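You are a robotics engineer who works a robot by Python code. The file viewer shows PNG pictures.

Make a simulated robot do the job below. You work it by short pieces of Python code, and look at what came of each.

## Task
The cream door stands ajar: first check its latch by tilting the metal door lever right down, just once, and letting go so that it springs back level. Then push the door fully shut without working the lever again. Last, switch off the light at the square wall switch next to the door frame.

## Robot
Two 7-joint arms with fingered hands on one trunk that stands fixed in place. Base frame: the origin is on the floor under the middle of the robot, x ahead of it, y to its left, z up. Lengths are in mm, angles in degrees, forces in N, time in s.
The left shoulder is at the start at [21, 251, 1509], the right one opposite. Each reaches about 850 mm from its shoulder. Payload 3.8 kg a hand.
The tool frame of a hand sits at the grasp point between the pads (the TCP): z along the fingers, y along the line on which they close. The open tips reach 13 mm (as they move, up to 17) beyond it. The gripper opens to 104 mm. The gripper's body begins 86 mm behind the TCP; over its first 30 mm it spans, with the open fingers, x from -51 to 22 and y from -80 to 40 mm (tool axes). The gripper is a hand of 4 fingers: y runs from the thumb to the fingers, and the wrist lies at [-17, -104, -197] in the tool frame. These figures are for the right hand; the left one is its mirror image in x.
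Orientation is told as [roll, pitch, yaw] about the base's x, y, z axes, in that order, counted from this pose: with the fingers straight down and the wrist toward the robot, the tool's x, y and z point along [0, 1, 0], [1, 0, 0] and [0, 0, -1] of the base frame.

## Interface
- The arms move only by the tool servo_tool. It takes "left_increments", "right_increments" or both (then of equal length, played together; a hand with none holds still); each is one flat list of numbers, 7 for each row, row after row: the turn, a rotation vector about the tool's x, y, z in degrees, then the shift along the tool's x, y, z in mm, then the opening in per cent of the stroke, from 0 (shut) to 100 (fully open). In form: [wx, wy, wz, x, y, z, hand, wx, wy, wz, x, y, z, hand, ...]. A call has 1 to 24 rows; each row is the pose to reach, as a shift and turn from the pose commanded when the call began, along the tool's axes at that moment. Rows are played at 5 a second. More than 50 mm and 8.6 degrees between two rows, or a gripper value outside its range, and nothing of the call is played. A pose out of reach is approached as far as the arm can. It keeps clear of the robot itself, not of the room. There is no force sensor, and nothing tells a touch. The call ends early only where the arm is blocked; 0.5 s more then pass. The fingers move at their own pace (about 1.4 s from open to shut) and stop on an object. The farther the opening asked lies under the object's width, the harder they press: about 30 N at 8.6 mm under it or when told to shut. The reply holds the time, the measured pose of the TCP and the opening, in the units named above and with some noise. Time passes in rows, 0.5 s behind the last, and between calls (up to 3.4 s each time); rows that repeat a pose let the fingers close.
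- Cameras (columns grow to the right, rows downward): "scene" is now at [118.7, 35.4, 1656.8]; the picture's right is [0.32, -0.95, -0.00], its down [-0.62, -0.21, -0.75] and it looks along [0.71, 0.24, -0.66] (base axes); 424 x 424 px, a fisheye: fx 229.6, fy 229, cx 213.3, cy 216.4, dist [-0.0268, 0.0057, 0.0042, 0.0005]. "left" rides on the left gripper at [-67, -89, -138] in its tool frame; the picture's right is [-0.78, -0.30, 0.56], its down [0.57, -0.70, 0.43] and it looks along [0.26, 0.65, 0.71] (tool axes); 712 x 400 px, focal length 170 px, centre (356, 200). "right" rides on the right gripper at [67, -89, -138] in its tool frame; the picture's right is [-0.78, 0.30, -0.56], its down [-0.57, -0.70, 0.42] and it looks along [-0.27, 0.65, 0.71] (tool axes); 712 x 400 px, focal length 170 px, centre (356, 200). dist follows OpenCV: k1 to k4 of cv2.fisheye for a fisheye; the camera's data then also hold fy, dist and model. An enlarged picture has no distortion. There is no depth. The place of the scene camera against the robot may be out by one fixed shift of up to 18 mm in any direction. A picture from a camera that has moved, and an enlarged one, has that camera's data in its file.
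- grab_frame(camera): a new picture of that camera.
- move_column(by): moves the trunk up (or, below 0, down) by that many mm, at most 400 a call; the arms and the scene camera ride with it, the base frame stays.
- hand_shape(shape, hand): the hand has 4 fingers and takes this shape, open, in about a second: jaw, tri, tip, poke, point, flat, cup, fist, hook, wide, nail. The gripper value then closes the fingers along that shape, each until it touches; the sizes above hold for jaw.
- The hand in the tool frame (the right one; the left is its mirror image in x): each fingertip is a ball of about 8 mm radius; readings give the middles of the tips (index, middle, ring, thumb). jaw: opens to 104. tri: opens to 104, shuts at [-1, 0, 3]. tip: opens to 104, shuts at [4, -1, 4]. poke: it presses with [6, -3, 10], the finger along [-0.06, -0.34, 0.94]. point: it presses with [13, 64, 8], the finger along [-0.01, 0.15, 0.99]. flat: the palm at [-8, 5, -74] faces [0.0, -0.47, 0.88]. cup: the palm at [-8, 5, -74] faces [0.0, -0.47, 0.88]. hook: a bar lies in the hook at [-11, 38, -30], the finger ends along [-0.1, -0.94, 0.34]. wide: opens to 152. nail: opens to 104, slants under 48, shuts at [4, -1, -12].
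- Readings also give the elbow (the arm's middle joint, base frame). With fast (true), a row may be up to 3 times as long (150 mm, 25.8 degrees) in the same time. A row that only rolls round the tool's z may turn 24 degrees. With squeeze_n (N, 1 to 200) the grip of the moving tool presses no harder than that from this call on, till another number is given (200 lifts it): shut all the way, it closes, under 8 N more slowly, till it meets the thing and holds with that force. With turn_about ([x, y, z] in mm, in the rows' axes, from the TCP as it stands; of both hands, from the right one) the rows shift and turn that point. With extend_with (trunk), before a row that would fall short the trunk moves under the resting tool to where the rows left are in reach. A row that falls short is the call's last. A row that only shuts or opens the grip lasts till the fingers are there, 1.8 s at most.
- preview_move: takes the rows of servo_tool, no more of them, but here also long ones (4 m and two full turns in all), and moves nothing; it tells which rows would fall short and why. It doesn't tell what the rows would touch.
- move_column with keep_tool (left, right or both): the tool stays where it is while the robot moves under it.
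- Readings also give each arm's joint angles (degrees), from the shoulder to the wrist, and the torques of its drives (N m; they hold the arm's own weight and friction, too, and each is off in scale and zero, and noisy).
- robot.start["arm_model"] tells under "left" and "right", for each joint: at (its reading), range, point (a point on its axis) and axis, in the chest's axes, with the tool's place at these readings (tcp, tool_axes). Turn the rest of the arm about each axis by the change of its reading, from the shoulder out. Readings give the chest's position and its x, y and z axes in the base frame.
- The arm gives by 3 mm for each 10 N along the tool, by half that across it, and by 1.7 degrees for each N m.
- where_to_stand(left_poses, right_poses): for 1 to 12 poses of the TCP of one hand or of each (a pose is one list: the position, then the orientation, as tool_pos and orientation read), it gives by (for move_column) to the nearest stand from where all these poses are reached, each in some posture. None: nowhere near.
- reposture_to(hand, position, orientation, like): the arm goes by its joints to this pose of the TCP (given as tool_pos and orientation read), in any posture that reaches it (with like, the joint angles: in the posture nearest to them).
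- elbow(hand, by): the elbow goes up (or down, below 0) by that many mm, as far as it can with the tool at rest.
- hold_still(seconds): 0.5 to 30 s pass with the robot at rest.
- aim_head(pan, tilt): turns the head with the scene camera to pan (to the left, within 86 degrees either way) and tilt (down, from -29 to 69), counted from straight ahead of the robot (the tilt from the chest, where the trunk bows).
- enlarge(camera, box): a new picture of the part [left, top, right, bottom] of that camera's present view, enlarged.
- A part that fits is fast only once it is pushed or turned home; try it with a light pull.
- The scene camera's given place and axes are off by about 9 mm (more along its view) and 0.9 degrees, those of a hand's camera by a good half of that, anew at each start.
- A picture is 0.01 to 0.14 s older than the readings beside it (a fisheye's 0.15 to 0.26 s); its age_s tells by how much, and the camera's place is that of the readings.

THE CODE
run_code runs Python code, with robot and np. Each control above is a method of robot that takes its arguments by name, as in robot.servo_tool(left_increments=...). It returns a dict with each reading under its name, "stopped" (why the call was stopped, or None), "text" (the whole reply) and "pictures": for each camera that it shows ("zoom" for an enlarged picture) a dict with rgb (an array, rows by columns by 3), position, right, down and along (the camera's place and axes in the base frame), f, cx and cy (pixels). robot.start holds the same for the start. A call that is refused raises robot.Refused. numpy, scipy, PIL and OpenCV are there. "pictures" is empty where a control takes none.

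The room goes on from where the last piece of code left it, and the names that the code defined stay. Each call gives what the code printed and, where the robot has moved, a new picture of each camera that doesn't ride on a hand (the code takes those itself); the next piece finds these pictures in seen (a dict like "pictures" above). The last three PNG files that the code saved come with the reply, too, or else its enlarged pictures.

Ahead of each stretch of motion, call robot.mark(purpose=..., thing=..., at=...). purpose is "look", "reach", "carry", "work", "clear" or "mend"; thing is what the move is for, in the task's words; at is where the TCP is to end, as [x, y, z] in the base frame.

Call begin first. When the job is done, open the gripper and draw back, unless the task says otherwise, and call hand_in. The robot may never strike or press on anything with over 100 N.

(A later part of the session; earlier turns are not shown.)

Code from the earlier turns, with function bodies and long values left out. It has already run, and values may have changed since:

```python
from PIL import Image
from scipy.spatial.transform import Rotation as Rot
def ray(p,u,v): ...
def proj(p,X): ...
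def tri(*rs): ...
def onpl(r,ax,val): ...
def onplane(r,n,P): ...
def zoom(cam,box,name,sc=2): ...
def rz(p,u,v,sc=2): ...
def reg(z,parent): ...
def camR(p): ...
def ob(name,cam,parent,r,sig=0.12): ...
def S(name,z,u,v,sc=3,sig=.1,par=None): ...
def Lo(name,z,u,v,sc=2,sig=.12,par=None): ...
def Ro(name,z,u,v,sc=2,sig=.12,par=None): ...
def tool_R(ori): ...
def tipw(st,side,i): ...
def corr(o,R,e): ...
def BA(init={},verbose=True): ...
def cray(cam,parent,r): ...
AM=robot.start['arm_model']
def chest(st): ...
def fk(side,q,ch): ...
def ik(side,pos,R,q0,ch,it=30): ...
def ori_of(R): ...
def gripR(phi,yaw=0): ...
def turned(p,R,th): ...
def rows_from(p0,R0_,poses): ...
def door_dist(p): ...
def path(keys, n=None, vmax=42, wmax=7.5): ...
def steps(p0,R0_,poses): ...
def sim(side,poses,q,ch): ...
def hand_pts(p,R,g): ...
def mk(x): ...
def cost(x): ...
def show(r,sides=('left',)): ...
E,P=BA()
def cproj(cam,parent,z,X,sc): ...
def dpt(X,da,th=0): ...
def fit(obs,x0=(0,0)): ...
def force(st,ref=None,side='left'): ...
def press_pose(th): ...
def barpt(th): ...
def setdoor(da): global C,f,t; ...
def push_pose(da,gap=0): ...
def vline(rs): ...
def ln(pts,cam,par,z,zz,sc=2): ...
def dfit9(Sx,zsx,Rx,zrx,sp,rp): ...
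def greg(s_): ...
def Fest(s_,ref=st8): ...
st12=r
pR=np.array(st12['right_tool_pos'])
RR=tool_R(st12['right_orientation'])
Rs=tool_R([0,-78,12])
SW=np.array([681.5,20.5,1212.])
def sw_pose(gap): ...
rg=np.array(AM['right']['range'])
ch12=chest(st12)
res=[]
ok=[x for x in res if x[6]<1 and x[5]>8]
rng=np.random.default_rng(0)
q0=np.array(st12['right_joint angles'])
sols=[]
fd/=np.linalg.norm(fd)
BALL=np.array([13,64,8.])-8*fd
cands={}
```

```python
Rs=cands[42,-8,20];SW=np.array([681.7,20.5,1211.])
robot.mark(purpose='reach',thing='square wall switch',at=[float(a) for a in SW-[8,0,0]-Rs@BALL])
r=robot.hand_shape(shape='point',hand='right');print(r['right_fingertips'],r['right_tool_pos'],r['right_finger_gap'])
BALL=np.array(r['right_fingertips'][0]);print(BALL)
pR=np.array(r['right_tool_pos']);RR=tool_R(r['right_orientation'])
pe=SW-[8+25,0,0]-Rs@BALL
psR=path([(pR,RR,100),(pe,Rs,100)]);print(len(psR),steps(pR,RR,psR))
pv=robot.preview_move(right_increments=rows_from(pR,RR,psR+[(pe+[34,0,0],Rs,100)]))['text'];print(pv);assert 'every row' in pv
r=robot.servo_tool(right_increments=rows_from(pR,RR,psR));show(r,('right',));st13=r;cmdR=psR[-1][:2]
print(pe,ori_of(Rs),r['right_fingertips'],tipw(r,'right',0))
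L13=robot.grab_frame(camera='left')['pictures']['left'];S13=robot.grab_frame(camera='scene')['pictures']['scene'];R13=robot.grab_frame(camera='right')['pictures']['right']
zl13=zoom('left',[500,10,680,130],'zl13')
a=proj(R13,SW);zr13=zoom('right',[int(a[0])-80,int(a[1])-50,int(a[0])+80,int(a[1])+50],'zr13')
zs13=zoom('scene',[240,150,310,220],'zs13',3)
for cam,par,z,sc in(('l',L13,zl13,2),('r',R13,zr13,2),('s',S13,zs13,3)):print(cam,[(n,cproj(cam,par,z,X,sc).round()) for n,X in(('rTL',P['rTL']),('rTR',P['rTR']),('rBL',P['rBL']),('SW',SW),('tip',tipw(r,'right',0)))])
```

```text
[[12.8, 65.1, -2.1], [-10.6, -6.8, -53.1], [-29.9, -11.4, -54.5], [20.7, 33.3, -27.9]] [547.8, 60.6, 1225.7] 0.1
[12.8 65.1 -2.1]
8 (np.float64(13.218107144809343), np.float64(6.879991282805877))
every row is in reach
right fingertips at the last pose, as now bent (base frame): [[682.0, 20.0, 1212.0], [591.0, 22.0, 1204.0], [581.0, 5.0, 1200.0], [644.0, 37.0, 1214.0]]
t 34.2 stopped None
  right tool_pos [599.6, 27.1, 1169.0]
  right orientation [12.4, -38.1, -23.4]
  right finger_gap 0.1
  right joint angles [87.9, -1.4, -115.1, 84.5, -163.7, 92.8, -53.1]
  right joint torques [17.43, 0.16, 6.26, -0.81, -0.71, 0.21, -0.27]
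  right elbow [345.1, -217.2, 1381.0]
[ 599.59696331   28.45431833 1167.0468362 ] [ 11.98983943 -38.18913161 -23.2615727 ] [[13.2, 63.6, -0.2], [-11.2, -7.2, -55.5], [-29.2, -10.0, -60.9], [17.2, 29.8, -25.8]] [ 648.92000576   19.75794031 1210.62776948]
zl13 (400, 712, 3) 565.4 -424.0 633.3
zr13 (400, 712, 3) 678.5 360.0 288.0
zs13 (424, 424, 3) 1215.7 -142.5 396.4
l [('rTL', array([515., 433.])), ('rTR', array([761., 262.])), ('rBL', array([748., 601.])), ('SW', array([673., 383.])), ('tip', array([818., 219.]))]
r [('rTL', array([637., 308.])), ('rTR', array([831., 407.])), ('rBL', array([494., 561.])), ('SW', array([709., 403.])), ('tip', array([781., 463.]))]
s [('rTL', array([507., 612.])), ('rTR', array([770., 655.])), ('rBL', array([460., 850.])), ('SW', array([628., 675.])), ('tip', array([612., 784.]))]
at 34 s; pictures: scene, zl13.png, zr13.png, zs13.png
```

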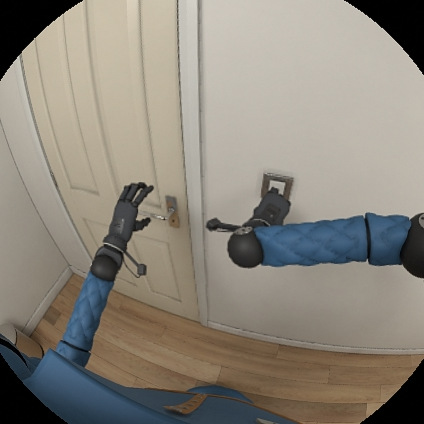

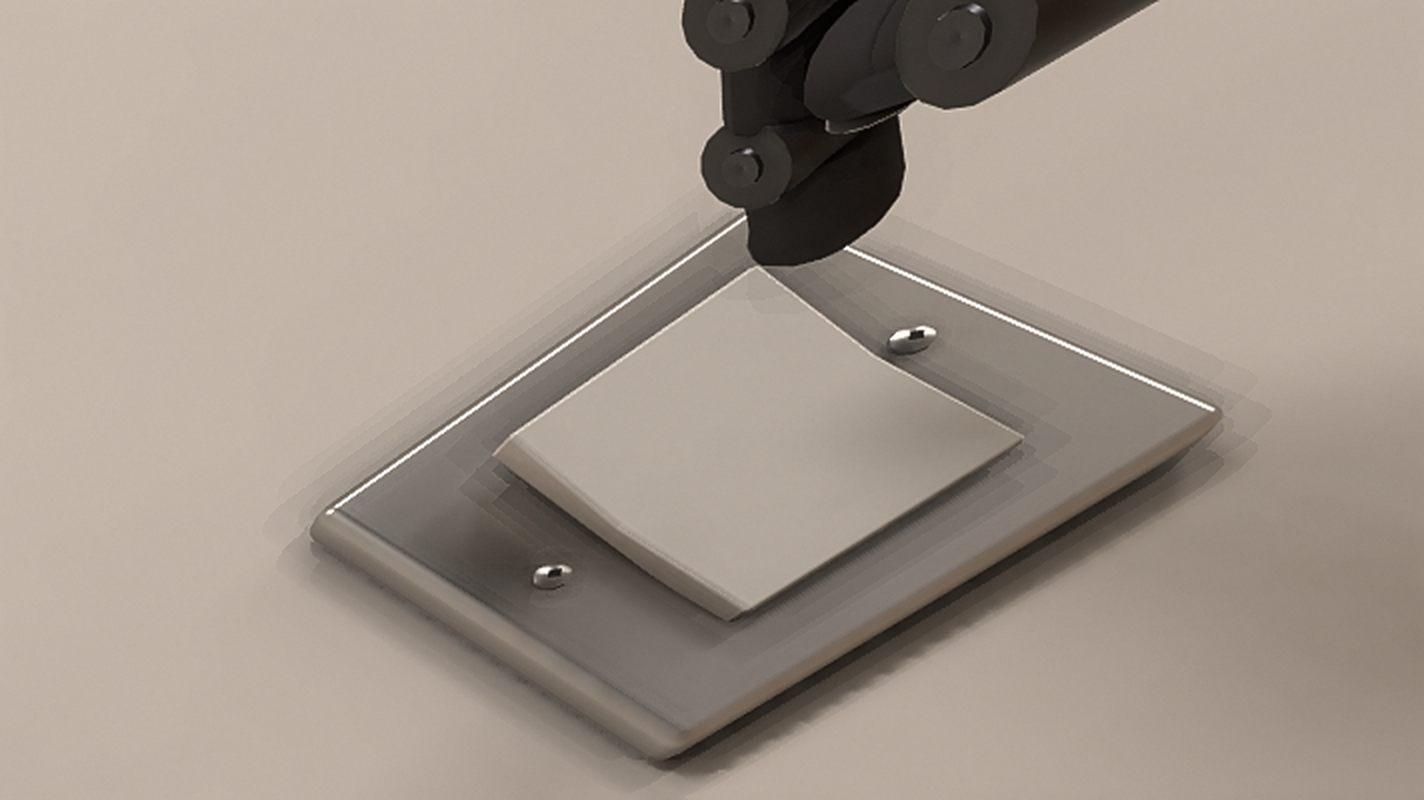

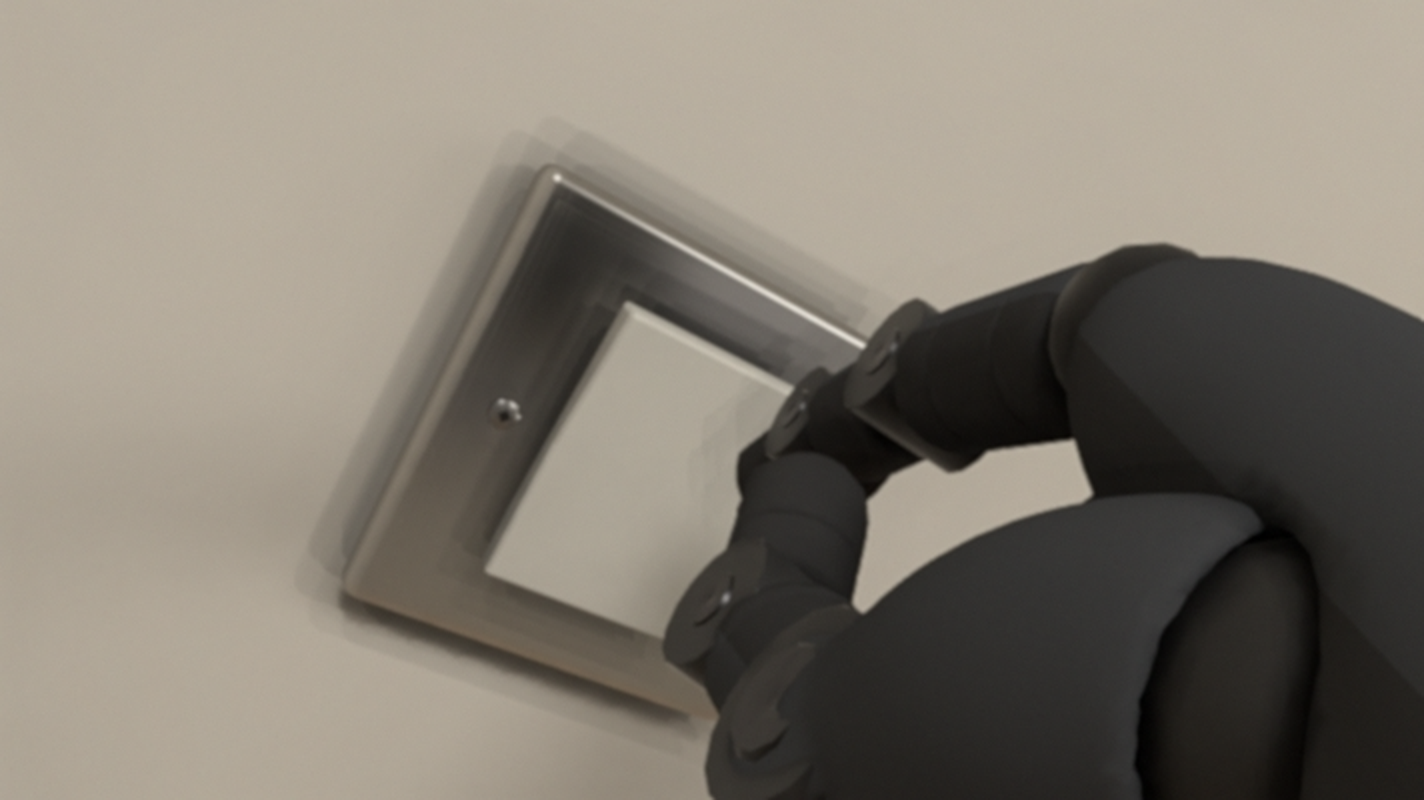

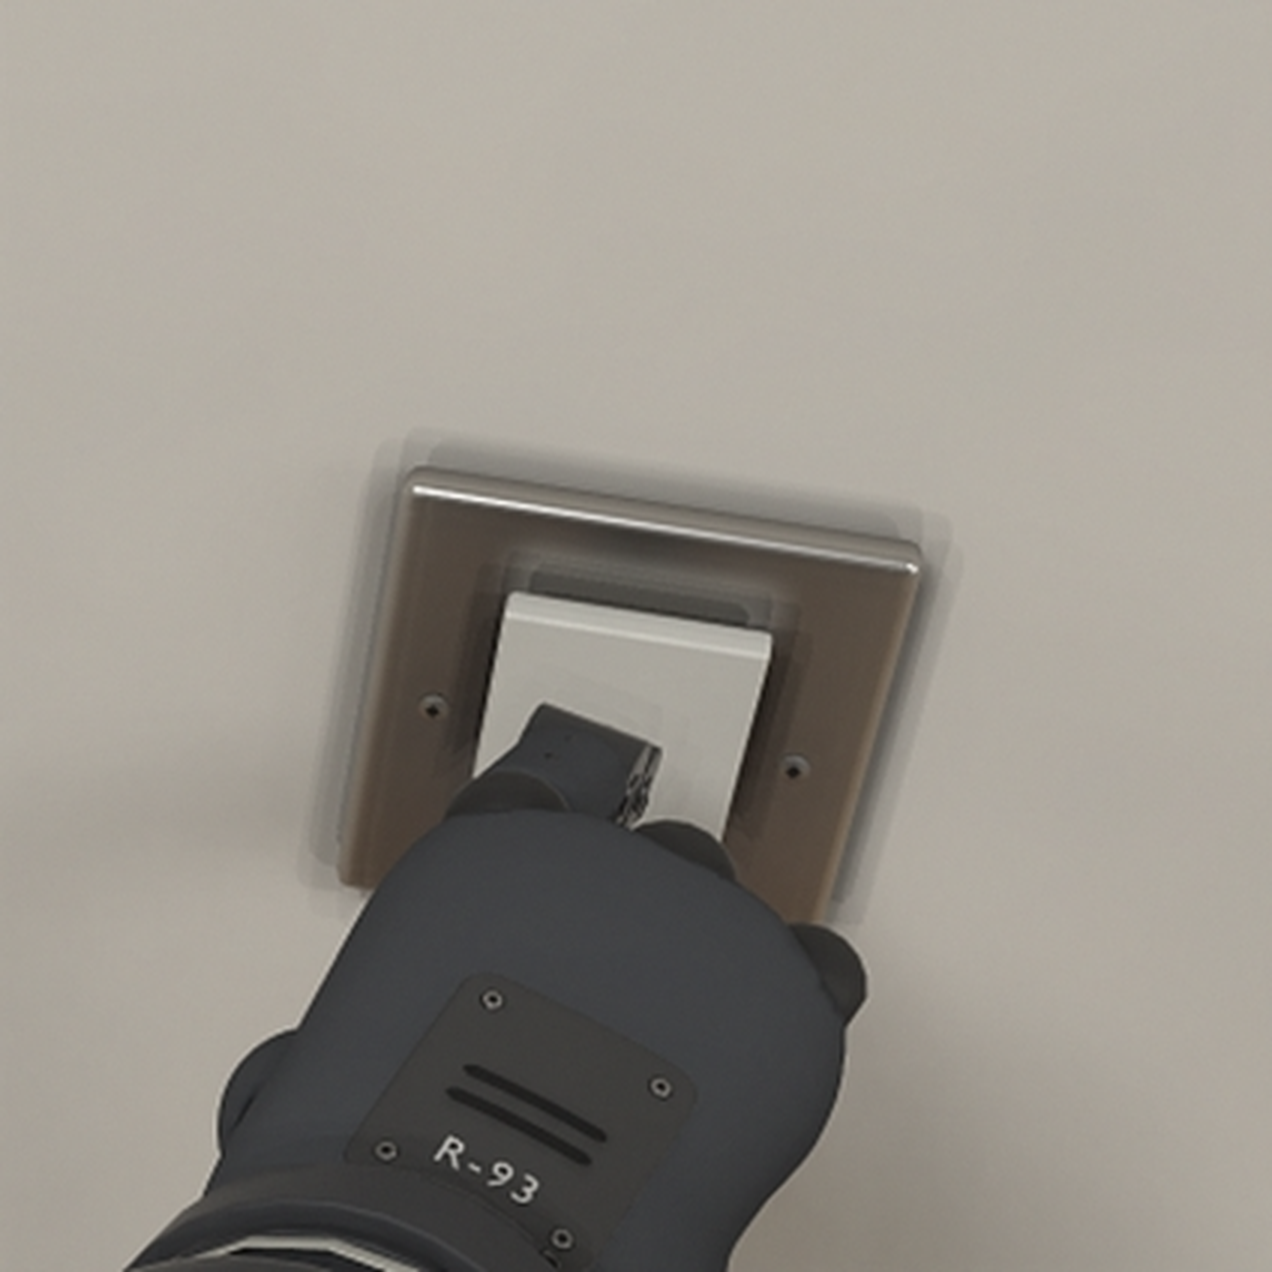

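```python
pc,Rc=cmdR
ps=[(pc+np.array([a,0,min(a,20)/20*1.0]),Rc,100) for a in (7,16,23,28,31,33)]
robot.mark(purpose='work',thing='square wall switch',at=[float(a) for a in ps[-1][0]])
r=robot.servo_tool(right_increments=rows_from(pc,Rc,ps));show(r,('right',));st14=r;cmdR=ps[-1][:2]
print(cmdR[0],r['right_fingertips'],tipw(r,'right',0))
zl14=zoom('left',[500,10,680,130],'zl14')
```

```text
t 35.9 stopped None
  right tool_pos [629.4, 27.7, 1171.0]
  right orientation [12.7, -38.6, -23.7]
  right finger_gap 96.0
  right joint angles [87.6, -2.8, -115.2, 76.8, -163.7, 87.0, -54.7]
  right joint torques [17.2, 0.85, 5.95, -2.89, -0.74, -0.34, -0.34]
  right elbow [344.6, -206.0, 1378.7]
[ 632.59696331   28.45431833 1168.0468362 ] [[12.9, 60.9, 0.6], [-11.2, -7.2, -55.5], [-29.2, -10.0, -60.9], [17.2, 29.8, -25.8]] [ 676.80614234   20.77770109 1210.7532319 ]
zl14 (400, 712, 3) 565.4 -424.0 633.3
at 36 s; pictures: scene, zl14.png
```

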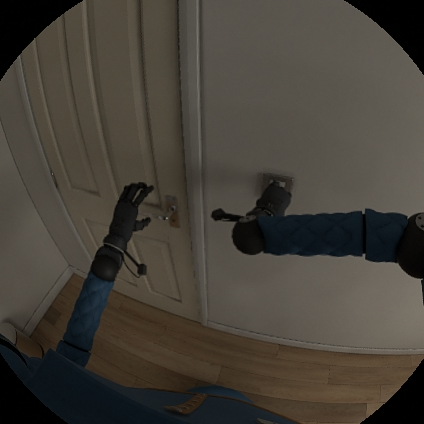

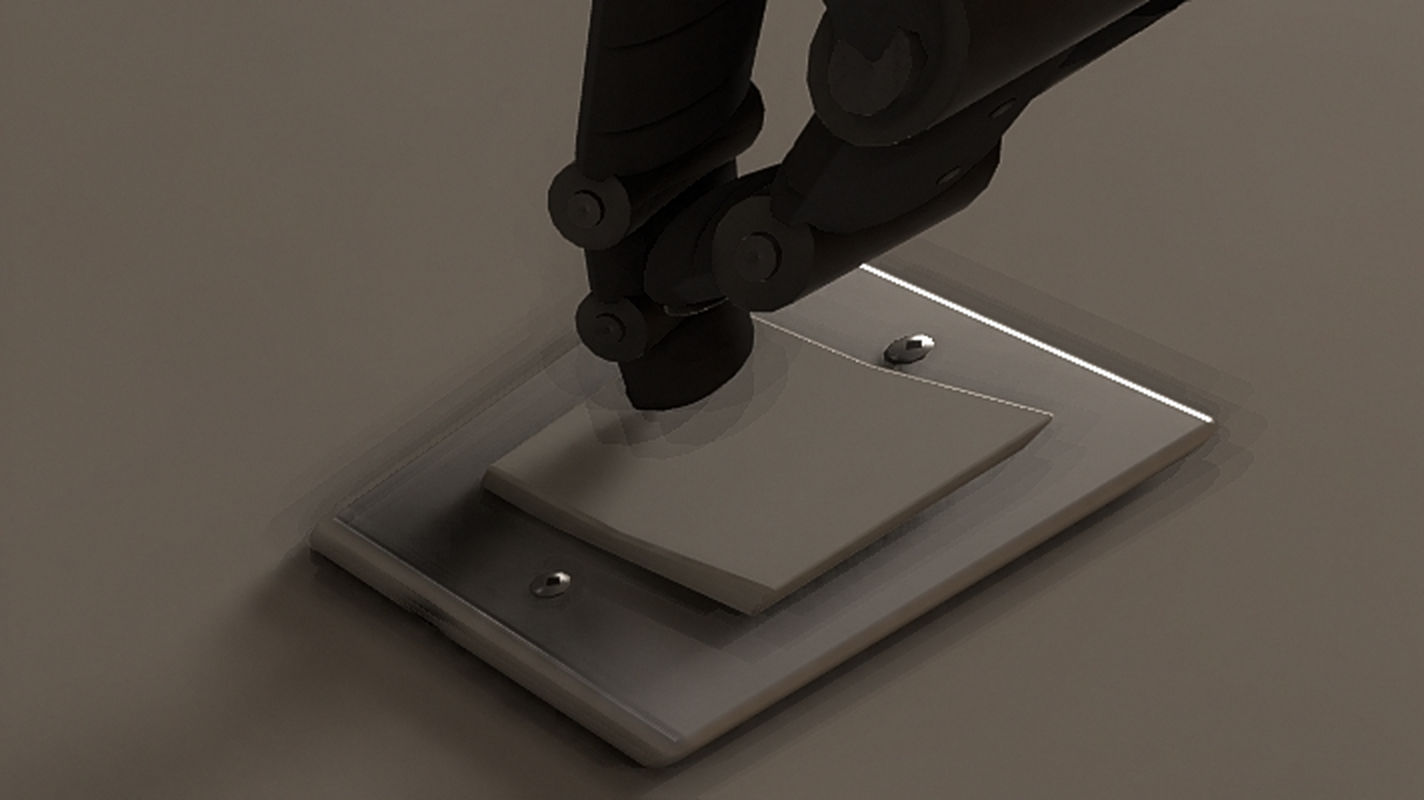

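```python
pc,Rc=cmdR
ps=[(pc+np.array([-a,0,max(0,a-30)*.35]),Rc,100) for a in (10,32,62,92,114,124)]
pv=robot.preview_move(right_increments=rows_from(pc,Rc,ps))['text'];print(pv);assert 'every row' in pv
robot.mark(purpose='clear',thing='square wall switch',at=[float(a) for a in ps[-1][0]])
r=robot.servo_tool(right_increments=rows_from(pc,Rc,ps));show(r,('right','left'))
def bright(p,name,sc=2):
    a=np.clip(p['rgb'].astype(float)*1.9,0,255).astype(np.uint8);im=Image.fromarray(a);im.resize((im.width*sc,im.height*sc),Image.LANCZOS).save(name+'.png')
bright(robot.enlarge(camera='left',box=[500,10,680,130])['pictures']['zoom'],'f1')
bright(robot.grab_frame(camera='left')['pictures']['left'],'f2')
bright(robot.enlarge(camera='scene',box=[140,140,250,250])['pictures']['zoom'],'f3')
```

```text
every row is in reach
right fingertips at the last pose, as now bent (base frame): [[555.0, 21.0, 1243.0], [464.0, 22.0, 1240.0], [453.0, 5.0, 1239.0], [517.0, 36.0, 1244.0]]
t 37.5 stopped None
  right tool_pos [508.0, 27.0, 1203.1]
  right orientation [12.2, -38.2, -23.5]
  right finger_gap 0.0
  right joint angles [93.8, -1.5, -114.7, 104.6, -157.0, 109.5, -47.0]
  right joint torques [15.01, 0.3, 6.9, -0.91, -0.5, 0.44, -0.26]
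  right elbow [345.3, -216.4, 1413.2]
  left tool_pos [542.7, 360.3, 1165.2]
  left orientation [-0.1, -72.2, 1.4]
  left finger_gap 86.4
  left joint angles [-4.4, 13.7, 9.9, 104.8, -14.3, 8.8, 30.0]
  left joint torques [9.05, 5.07, 1.64, 7.84, 0.28, 1.28, 0.09]
  left elbow [27.7, 331.8, 1096.8]
at 38 s; pictures: scene, f1.png, f2.png, f3.png
```

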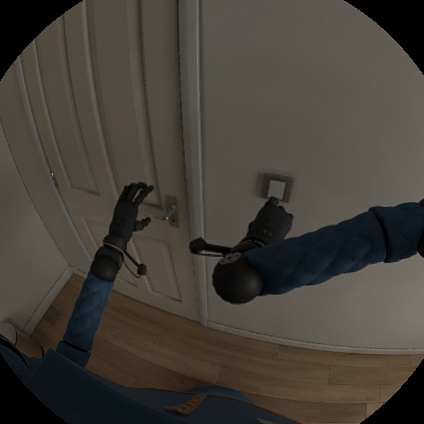

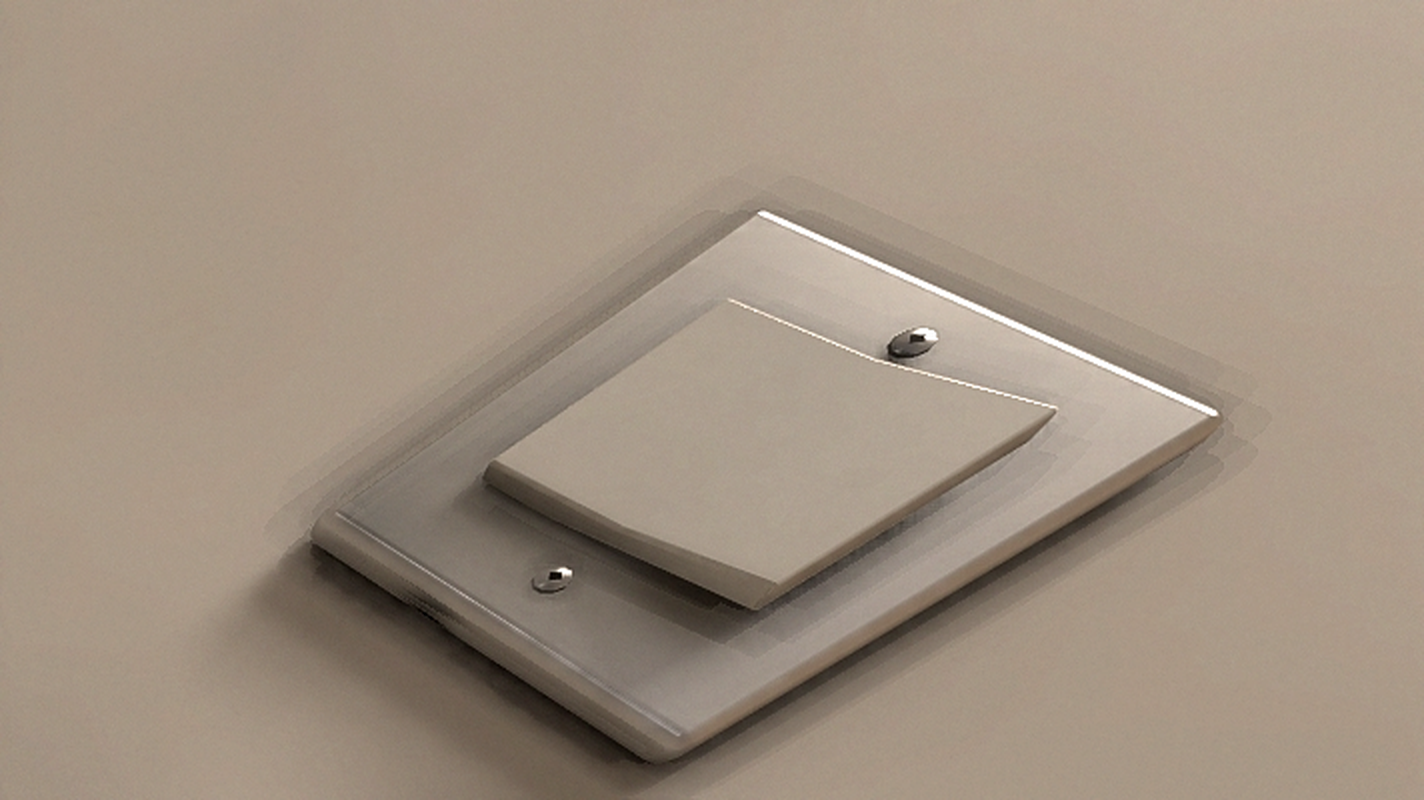

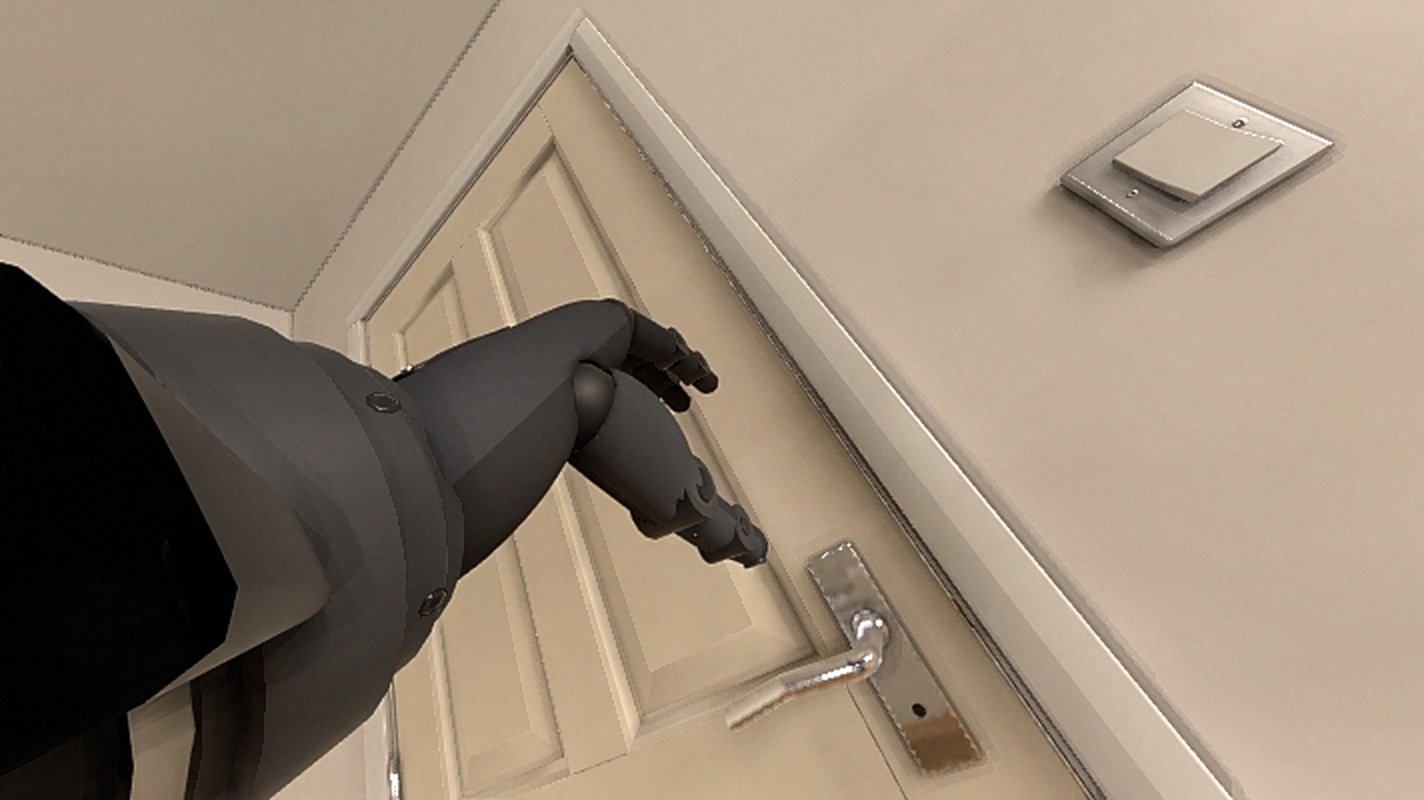

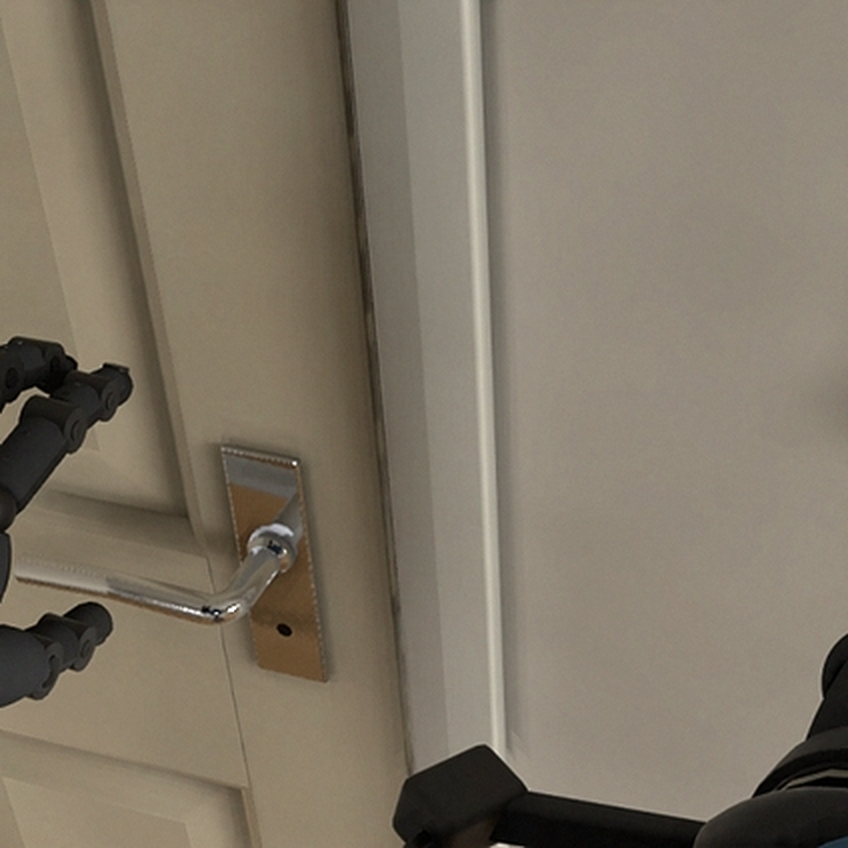

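Request:
hand_in()

```text
Handed in.
```

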